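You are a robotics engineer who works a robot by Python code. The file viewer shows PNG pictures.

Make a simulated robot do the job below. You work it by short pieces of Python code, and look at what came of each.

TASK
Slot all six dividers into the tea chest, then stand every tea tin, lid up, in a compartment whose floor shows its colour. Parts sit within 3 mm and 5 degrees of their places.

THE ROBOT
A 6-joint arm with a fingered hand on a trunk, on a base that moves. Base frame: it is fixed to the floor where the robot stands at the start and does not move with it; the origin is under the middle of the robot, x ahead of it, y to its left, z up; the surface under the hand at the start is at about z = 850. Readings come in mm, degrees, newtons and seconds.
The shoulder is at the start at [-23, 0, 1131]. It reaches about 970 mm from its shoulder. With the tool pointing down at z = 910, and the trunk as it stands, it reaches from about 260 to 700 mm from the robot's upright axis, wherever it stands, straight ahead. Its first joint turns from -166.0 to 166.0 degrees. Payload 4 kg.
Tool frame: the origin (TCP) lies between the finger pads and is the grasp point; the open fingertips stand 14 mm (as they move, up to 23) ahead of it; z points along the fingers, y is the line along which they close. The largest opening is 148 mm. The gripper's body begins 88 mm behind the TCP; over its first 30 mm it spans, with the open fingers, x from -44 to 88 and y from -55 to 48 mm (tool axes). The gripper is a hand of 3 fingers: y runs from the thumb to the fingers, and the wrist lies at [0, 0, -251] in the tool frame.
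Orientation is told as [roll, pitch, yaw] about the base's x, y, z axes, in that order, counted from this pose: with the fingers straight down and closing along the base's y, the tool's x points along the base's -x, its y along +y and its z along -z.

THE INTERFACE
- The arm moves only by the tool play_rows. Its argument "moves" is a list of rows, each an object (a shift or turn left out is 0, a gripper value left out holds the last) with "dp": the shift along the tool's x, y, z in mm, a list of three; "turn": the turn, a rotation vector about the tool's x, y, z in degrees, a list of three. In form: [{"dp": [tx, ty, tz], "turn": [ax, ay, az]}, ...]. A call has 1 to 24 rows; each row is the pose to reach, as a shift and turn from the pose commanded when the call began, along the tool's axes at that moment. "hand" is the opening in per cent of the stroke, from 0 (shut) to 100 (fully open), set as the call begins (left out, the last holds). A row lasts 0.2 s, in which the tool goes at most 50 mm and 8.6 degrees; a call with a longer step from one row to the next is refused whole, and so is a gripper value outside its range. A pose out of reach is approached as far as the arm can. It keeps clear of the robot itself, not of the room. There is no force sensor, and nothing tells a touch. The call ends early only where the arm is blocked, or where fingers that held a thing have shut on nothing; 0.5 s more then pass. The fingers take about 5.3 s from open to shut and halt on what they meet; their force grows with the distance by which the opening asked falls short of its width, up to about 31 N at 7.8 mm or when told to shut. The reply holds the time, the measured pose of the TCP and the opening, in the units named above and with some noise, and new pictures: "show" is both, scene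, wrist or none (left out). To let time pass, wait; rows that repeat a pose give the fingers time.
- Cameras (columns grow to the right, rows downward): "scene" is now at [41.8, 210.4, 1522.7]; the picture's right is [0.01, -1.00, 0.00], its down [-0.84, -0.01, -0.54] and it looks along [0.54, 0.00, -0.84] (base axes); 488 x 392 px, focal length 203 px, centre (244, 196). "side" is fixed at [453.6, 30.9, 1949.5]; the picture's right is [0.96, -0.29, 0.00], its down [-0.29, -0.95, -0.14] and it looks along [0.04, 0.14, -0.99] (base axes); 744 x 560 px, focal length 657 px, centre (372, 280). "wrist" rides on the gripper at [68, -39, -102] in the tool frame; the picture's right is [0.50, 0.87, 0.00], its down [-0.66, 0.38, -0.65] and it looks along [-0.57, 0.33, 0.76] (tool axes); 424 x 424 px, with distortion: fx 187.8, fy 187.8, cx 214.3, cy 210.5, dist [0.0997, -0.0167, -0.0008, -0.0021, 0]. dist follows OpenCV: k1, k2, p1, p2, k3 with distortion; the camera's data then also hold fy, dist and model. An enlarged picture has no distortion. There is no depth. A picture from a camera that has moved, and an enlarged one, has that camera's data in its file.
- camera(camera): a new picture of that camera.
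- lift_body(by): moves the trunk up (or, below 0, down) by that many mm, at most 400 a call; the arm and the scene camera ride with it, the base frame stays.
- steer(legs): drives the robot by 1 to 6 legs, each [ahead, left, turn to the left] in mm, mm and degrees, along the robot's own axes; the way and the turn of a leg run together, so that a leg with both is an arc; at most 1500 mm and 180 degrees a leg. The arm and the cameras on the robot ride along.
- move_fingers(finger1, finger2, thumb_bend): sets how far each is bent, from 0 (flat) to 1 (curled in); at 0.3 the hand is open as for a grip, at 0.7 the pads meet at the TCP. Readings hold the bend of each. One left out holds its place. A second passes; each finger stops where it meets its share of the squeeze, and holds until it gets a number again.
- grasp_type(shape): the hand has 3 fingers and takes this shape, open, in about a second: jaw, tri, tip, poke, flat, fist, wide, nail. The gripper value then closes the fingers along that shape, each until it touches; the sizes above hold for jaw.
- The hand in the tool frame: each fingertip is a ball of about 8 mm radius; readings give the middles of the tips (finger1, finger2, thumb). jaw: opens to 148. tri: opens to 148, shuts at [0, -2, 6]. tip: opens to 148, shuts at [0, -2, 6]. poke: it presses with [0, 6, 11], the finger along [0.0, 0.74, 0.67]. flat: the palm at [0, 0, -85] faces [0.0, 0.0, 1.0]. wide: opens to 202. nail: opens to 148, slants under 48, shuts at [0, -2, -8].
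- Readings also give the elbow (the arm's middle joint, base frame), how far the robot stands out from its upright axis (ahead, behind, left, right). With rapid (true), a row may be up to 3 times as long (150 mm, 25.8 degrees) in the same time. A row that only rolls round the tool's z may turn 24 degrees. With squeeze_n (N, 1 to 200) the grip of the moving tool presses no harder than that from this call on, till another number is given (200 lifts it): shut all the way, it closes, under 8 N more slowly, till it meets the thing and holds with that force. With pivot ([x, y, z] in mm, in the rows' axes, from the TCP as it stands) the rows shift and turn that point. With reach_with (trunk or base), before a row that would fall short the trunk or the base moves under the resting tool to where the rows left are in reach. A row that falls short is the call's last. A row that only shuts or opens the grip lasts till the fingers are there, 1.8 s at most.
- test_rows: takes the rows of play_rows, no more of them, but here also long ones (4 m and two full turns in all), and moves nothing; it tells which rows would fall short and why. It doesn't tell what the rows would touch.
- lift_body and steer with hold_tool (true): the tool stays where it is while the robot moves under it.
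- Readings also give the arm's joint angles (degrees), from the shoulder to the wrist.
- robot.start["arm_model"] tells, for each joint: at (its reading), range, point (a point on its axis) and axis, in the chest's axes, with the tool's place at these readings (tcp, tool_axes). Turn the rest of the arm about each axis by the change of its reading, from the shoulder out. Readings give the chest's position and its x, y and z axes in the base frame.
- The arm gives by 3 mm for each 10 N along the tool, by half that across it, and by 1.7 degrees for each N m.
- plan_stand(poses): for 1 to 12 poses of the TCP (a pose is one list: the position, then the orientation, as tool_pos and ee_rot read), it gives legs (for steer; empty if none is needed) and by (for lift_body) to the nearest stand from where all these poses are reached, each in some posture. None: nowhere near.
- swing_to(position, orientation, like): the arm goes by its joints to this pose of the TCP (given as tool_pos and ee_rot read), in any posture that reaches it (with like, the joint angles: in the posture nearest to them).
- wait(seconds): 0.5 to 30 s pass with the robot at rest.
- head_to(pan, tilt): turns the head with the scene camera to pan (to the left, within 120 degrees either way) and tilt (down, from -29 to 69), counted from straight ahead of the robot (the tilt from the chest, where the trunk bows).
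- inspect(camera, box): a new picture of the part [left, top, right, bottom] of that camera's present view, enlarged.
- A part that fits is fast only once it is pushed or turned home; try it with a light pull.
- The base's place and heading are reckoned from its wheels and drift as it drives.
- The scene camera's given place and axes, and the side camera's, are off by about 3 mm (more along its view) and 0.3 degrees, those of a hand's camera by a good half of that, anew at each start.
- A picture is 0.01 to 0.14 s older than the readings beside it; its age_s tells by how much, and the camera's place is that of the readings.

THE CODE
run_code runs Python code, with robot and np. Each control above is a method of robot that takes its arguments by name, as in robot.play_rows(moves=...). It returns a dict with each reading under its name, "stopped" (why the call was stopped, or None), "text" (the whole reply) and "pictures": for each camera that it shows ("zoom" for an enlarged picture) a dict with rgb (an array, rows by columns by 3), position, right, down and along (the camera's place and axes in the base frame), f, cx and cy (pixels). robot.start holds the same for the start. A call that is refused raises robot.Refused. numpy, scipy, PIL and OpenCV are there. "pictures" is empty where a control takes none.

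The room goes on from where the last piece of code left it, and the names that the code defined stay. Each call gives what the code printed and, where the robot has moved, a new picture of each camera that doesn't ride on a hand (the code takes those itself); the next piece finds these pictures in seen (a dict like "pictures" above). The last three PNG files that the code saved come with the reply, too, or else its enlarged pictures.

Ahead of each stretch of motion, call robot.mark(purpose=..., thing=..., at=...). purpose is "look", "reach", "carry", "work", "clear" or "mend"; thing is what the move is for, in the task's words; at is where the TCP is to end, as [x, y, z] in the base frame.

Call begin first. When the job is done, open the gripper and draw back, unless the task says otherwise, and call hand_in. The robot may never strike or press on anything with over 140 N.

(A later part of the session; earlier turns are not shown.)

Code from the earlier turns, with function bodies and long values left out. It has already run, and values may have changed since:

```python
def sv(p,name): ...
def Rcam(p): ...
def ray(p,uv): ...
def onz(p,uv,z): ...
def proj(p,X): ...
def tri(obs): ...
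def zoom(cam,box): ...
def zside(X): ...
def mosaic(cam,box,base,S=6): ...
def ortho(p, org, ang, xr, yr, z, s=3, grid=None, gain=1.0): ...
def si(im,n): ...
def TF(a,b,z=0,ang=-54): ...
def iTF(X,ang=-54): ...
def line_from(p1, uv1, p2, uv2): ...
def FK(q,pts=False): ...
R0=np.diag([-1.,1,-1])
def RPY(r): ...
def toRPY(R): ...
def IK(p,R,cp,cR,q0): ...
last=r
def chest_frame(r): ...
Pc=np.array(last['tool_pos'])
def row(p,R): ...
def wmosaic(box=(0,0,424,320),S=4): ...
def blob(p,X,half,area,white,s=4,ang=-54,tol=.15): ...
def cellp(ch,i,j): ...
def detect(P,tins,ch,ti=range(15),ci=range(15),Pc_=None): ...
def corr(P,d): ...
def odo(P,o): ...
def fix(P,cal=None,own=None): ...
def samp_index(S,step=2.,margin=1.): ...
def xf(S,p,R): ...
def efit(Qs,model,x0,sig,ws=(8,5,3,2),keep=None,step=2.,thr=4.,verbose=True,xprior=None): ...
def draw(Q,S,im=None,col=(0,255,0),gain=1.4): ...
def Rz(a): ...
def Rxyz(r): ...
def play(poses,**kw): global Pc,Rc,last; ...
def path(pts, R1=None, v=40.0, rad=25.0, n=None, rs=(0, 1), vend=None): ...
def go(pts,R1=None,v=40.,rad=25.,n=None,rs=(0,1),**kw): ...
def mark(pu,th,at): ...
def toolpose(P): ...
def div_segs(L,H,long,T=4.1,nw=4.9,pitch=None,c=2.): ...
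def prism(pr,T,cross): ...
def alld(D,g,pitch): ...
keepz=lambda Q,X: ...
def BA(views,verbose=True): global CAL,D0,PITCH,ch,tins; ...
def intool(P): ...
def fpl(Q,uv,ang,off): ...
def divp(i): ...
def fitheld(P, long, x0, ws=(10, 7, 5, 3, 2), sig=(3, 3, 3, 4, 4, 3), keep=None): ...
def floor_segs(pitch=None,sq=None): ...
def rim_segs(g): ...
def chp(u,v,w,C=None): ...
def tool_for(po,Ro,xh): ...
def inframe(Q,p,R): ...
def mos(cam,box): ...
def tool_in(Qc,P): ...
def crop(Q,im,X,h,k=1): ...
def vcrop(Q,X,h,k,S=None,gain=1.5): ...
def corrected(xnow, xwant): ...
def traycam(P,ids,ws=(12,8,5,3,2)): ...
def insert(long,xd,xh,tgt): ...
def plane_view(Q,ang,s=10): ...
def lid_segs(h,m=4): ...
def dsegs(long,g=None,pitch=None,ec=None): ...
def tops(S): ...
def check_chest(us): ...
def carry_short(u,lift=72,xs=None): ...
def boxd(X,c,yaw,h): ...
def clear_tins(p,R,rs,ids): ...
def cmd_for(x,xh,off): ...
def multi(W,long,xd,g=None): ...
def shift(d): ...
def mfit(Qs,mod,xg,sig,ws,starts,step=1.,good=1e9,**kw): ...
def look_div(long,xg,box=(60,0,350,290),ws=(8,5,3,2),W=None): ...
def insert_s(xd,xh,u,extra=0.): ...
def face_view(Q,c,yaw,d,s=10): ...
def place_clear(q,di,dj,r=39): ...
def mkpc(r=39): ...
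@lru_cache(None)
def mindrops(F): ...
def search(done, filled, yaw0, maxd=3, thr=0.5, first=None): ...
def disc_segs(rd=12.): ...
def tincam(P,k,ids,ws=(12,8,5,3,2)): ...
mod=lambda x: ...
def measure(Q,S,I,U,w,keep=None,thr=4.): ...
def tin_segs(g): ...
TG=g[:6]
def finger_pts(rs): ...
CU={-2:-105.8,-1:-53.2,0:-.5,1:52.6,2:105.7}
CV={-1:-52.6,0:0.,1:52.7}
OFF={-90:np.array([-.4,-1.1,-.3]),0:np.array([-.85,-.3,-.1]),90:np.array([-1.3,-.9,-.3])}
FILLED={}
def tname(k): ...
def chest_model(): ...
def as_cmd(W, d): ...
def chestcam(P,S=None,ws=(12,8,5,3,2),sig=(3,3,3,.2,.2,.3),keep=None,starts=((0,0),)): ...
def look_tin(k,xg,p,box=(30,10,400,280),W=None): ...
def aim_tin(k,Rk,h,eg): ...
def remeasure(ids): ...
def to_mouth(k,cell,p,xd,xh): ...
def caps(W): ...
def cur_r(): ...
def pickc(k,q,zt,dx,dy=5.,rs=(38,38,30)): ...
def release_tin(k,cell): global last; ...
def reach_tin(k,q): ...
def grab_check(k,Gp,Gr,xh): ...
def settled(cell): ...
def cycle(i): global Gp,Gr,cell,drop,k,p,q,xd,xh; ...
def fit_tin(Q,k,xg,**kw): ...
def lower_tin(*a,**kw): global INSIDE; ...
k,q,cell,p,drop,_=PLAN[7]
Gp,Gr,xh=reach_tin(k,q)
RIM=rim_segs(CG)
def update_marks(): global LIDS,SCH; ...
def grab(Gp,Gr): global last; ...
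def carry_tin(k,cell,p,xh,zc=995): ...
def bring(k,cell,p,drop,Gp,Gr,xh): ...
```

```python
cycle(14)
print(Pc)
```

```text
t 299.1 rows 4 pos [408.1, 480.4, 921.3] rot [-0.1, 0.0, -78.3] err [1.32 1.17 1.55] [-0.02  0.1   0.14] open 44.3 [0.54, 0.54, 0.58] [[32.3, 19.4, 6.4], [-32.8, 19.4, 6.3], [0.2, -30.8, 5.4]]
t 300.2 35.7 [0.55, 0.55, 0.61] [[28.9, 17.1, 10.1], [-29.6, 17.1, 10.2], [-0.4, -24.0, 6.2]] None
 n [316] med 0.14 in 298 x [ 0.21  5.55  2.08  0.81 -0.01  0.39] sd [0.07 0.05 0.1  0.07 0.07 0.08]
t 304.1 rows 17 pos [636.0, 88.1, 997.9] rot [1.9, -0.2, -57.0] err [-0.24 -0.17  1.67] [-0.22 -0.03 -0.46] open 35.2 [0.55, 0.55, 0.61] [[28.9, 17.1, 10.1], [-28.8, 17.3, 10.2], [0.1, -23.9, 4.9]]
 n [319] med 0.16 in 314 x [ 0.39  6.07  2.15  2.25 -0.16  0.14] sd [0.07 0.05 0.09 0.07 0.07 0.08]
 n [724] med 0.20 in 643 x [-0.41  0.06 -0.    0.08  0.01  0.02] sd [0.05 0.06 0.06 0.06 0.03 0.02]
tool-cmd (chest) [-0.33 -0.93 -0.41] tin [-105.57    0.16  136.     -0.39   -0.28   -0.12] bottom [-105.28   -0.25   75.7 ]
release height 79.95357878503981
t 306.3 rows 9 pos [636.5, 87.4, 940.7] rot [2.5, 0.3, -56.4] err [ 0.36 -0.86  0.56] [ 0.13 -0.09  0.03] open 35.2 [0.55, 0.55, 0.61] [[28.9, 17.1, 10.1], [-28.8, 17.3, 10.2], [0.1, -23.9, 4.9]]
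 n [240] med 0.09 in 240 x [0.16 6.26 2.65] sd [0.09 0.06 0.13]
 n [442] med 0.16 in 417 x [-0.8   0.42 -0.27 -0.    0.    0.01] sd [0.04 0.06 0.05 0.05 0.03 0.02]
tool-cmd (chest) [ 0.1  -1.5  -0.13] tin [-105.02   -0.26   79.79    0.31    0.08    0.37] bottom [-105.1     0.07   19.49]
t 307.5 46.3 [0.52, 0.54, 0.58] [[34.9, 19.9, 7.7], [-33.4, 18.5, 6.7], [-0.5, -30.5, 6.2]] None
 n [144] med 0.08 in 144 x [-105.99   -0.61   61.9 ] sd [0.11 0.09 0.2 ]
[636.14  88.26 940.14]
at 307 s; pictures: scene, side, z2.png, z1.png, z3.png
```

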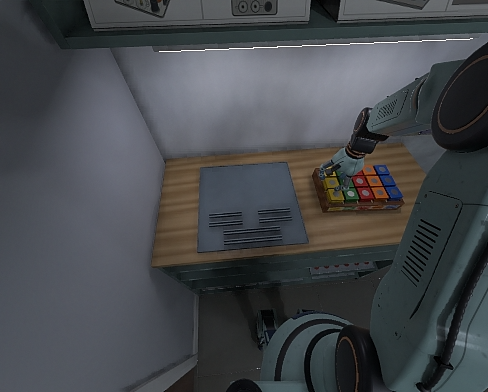

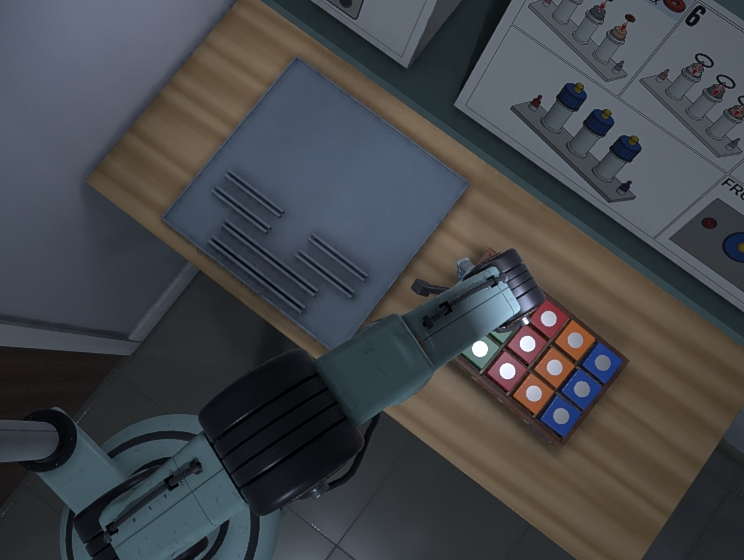

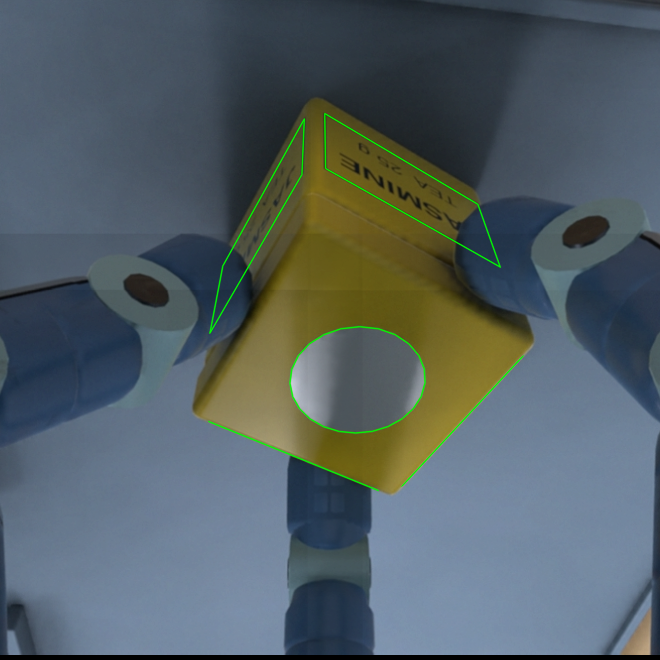

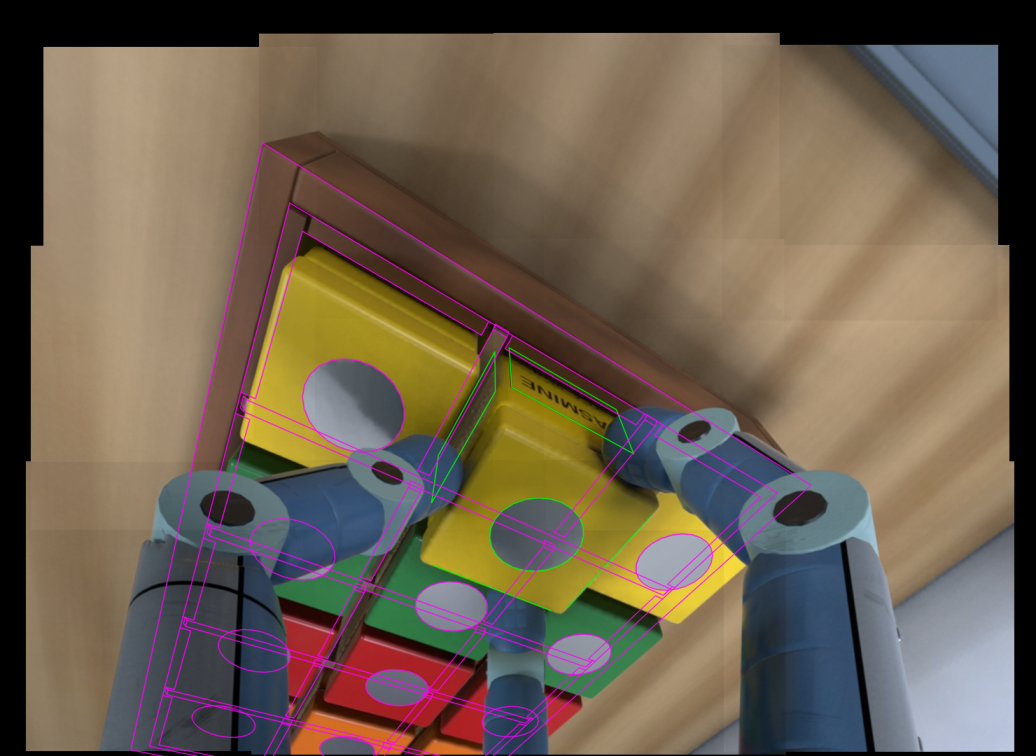

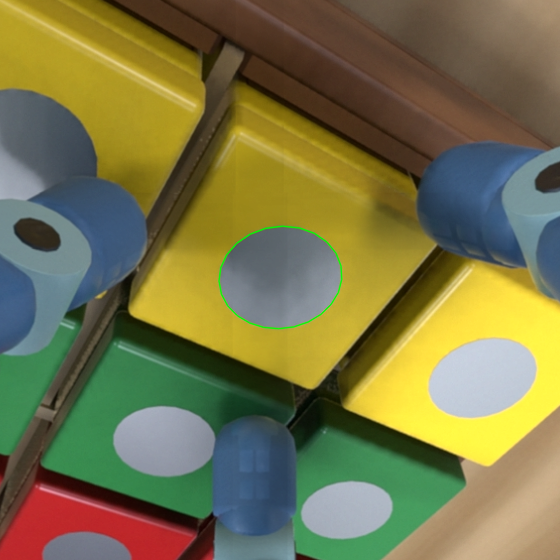

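```python
print(iTF(Pc), TF(130,430,1030))
```

```text
[302.52 566.53 940.14] [ 424.29  147.58 1030.  ]
at 307 s; pictures: none, as the robot has not moved
```

```python
target=TF(140,470,1030)
mark('clear','tea chest',target)
r=go([np.r_[Pc[:2],990], target], RPY([0,0,-54]), hand=100, n=14)
```

```text
t 310.6 rows 14 pos [463.1, 162.2, 1030.1] rot [-0.1, -0.2, -54.0] err [ 0.57 -0.8   0.1 ] [-0.22 -0.04 -0.  ] open 147.2 [0.3, 0.3, 0.3] [[71.7, 41.2, 7.0], [-70.7, 40.5, 5.6], [-1.0, -81.6, 6.5]]
at 311 s; pictures: scene, side
```

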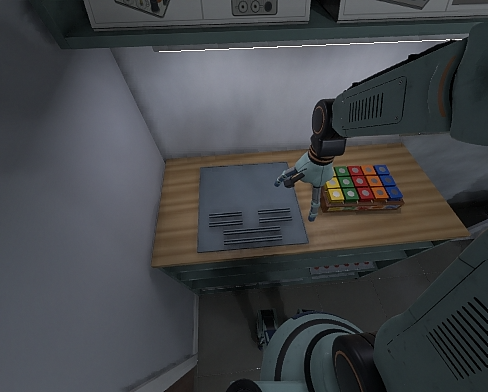

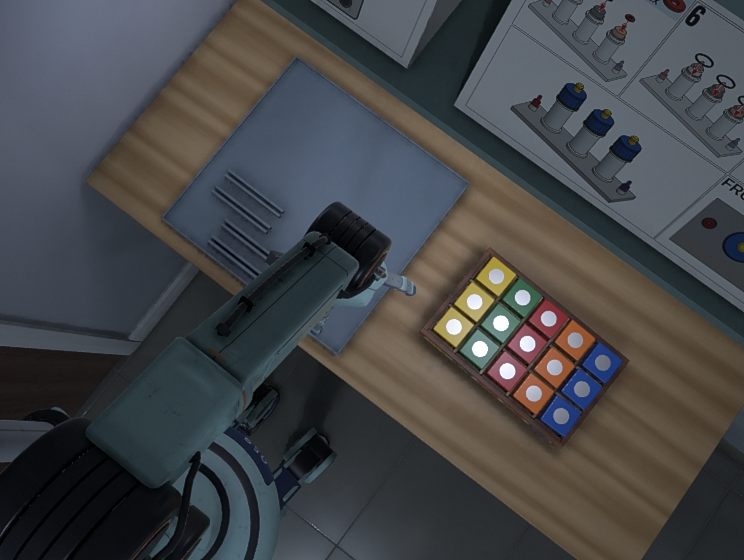

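```python
print(len(FILLED),FILLED)
update_marks()
try:
    check_chest([1.5,.5,-.5,-1.5])
except Exception as e: print('cc',repr(e))
a=zoom('side',[410,235,640,455]);b=zoom('scene',[305,145,410,225])
w=robot.camera(camera='wrist')['pictures']['wrist']
print(type(a))
from PIL import Image
for n,x in (('z1.png',a),('z2.png',b),('z3.png',w)):
    Image.fromarray(np.asarray(x['rgb']).astype(np.uint8)).save(n)
```

```text
15 {(-1, 1): 4, (-1, 0): 0, (-1, -1): 10, (0, -1): 8, (0, 1): 14, (0, 0): 13, (1, -1): 12, (1, 1): 7, (2, 1): 2, (-2, -1): 11, (-2, 1): 9, (2, 0): 3, (1, 0): 6, (2, -1): 1, (-2, 0): 5}
 n [1093] med 0.25 in 863 x [-0.04  0.03  0.    0.   -0.   -0.  ] sd [0.02 0.01 0.02 0.   0.   0.01]
{(-1, 1): (0.7, 0.1), (-1, 0): (-0.3, -0.4), (-1, -1): (-0.3, -0.2), (0, -1): (0.7, 0.6), (0, 1): (-0.3, 0.4), (0, 0): (-1.5, 1.1), (1, -1): (-0.1, -0.0), (1, 1): (-1.2, 0.6), (2, 1): (-0.4, 0.3), (-2, -1): (-0.3, 0.4), (-2, 1): (0.7, 0.1), (2, 0): (-0.6, 0.3), (1, 0): (0.0, -0.5), (2, -1): (-0.3, 0.1), (-2, 0): (-0.2, -0.8)}
 n [1404] med 0.33 in 993 x [-0.03  0.03  0.    0.   -0.   -0.  ] sd [0.02 0.01 0.02 0.   0.   0.01]
 n [1040] med 0.51 in 568 x [-0.02 -0.32  0.    0.   -0.   -0.05] sd [0.07 0.05 0.02 0.   0.   0.03]
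 n [393, 169] med 0.26 in 366 x [ 0.01 26.73 38.92 -0.01 -0.3  -0.09] sd [0.06 0.07 0.3  0.1  0.18 0.04]
 n [454, 157] med 0.19 in 433 x [ -0.18 -26.01  39.33  -0.01   0.44   0.07] sd [0.06 0.04 0.23 0.1  0.11 0.02]
 n [186, 127] med 0.17 in 241 x [ 78.68  -0.02  40.76   0.     0.56 -89.83] sd [0.06 0.11 0.23 0.1  0.19 0.05]
 n [293, 133] med 0.48 in 239 x [ 26.11   0.03  39.82  -0.01  -0.28 -90.24] sd [0.05 0.1  0.2  0.1  0.16 0.05]
 n [228, 120] med 0.51 in 182 x [-25.87   0.26  37.85  -0.    -0.11 -89.78] sd [0.05 0.11 0.23 0.1  0.18 0.05]
 n [309, 105] med 0.33 in 285 x [-79.27  -0.12  40.12   0.    -0.23 -90.28] sd [0.03 0.1  0.25 0.1  0.21 0.03]
<class 'dict'>
at 311 s; pictures: z1.png, z2.png, z3.png
```

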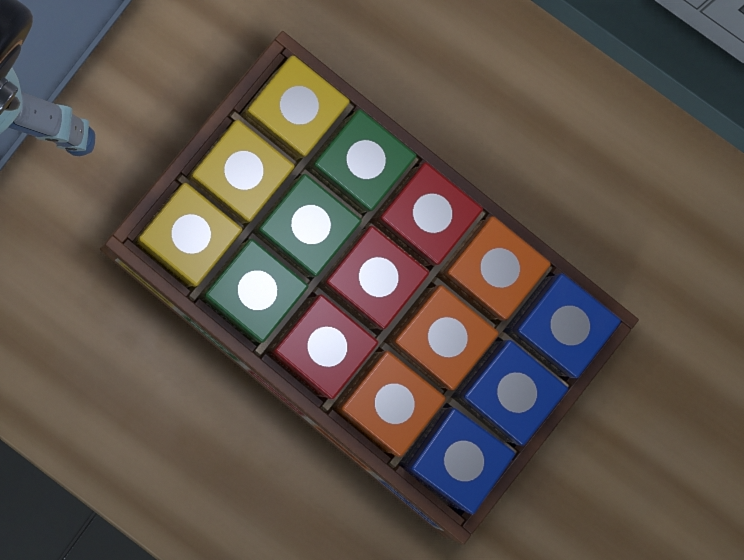

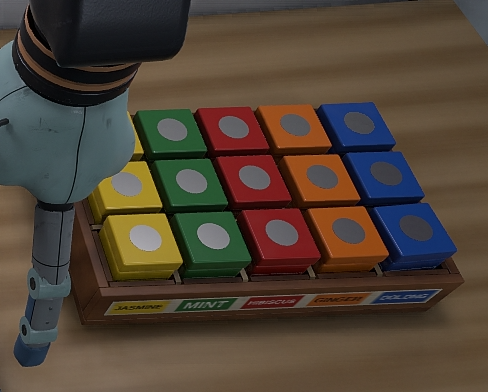

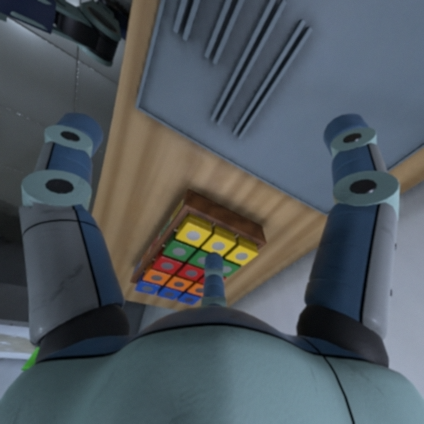

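```python
Qs,_=chestcam(mos('side',[415,240,640,450]),S=RIM,ws=(3,2),sig=(1,1,.01,.001,.001,.3))
Qc,_=chestcam(mos('scene',[310,155,410,220]),S=RIM,ws=(5,3,2),sig=(1,1,.01,.001,.001,.3))
D=disc_segs(TG[0])
for c in sorted(FILLED):
    if c==(-2,1): continue
    x=efit([Qs,Qc],lambda y:xf(D,y,np.eye(3)),LIDS[c],np.array([5,5,5.]),ws=(8,5,3,2),step=.7,thr=8,verbose=False)
    print(c,np.round(x-[CU[c[0]],CV[c[1]],0],1))
w=zoom('wrist',[125,180,275,320])
Image.fromarray(np.asarray(w['rgb']).astype(np.uint8)).resize((848,848),Image.LANCZOS).save('z3.png')
```

```text
n [1094] med 0.25 in 862 x [-0.04  0.03  0.    0.   -0.   -0.  ] sd [0.02 0.01 0.02 0.   0.   0.01]
 n [667] med 0.39 in 411 x [-0.04 -0.37  0.   -0.   -0.   -0.05] sd [0.08 0.06 0.02 0.   0.   0.04]
(-2, -1) [-0.3  0.4 62.5]
(-2, 0) [-0.2 -0.9 62.5]
(-1, -1) [-0.4 -0.3 62.5]
(-1, 0) [-0.4 -0.5 62.5]
(-1, 1) [ 0.6  0.  62.5]
(0, -1) [ 0.6  0.5 62.5]
(0, 0) [-1.6  1.  62.6]
(0, 1) [-0.4  0.3 62.5]
(1, -1) [-0.2 -0.  62.3]
(1, 0) [-0.1 -0.6 62.4]
(1, 1) [-1.4  0.5 62.4]
(2, -1) [-0.4  0.1 62.5]
(2, 0) [-0.7  0.2 62.5]
(2, 1) [-0.6  0.2 62.5]
at 311 s; pictures: z3.png
```

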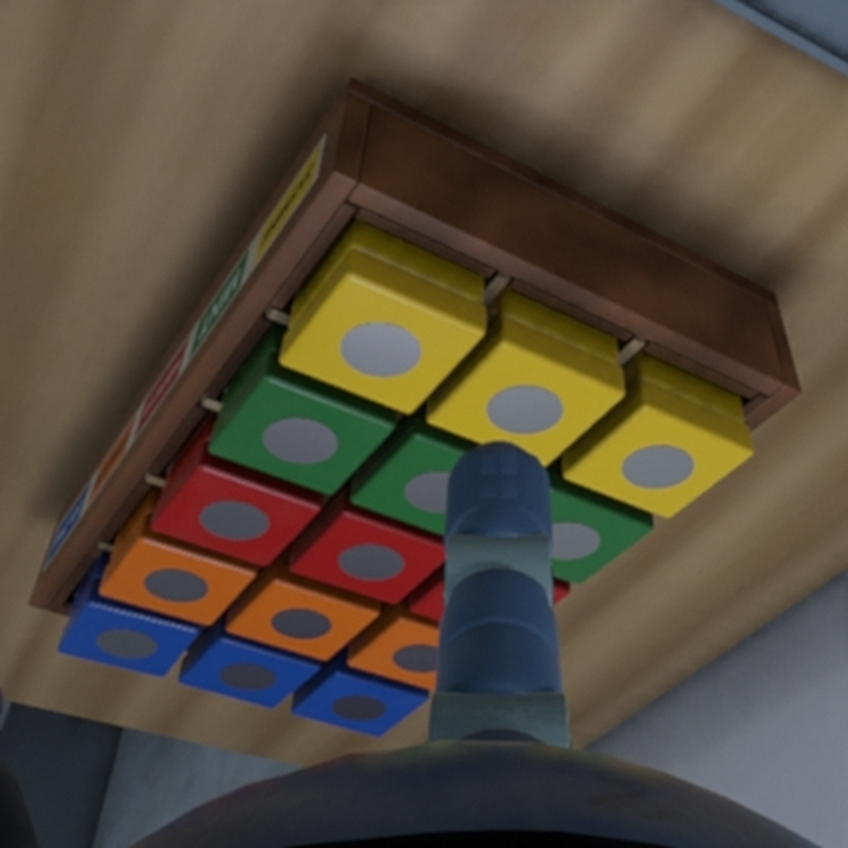

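Request:
hand_in()

```text
Handed in.
```

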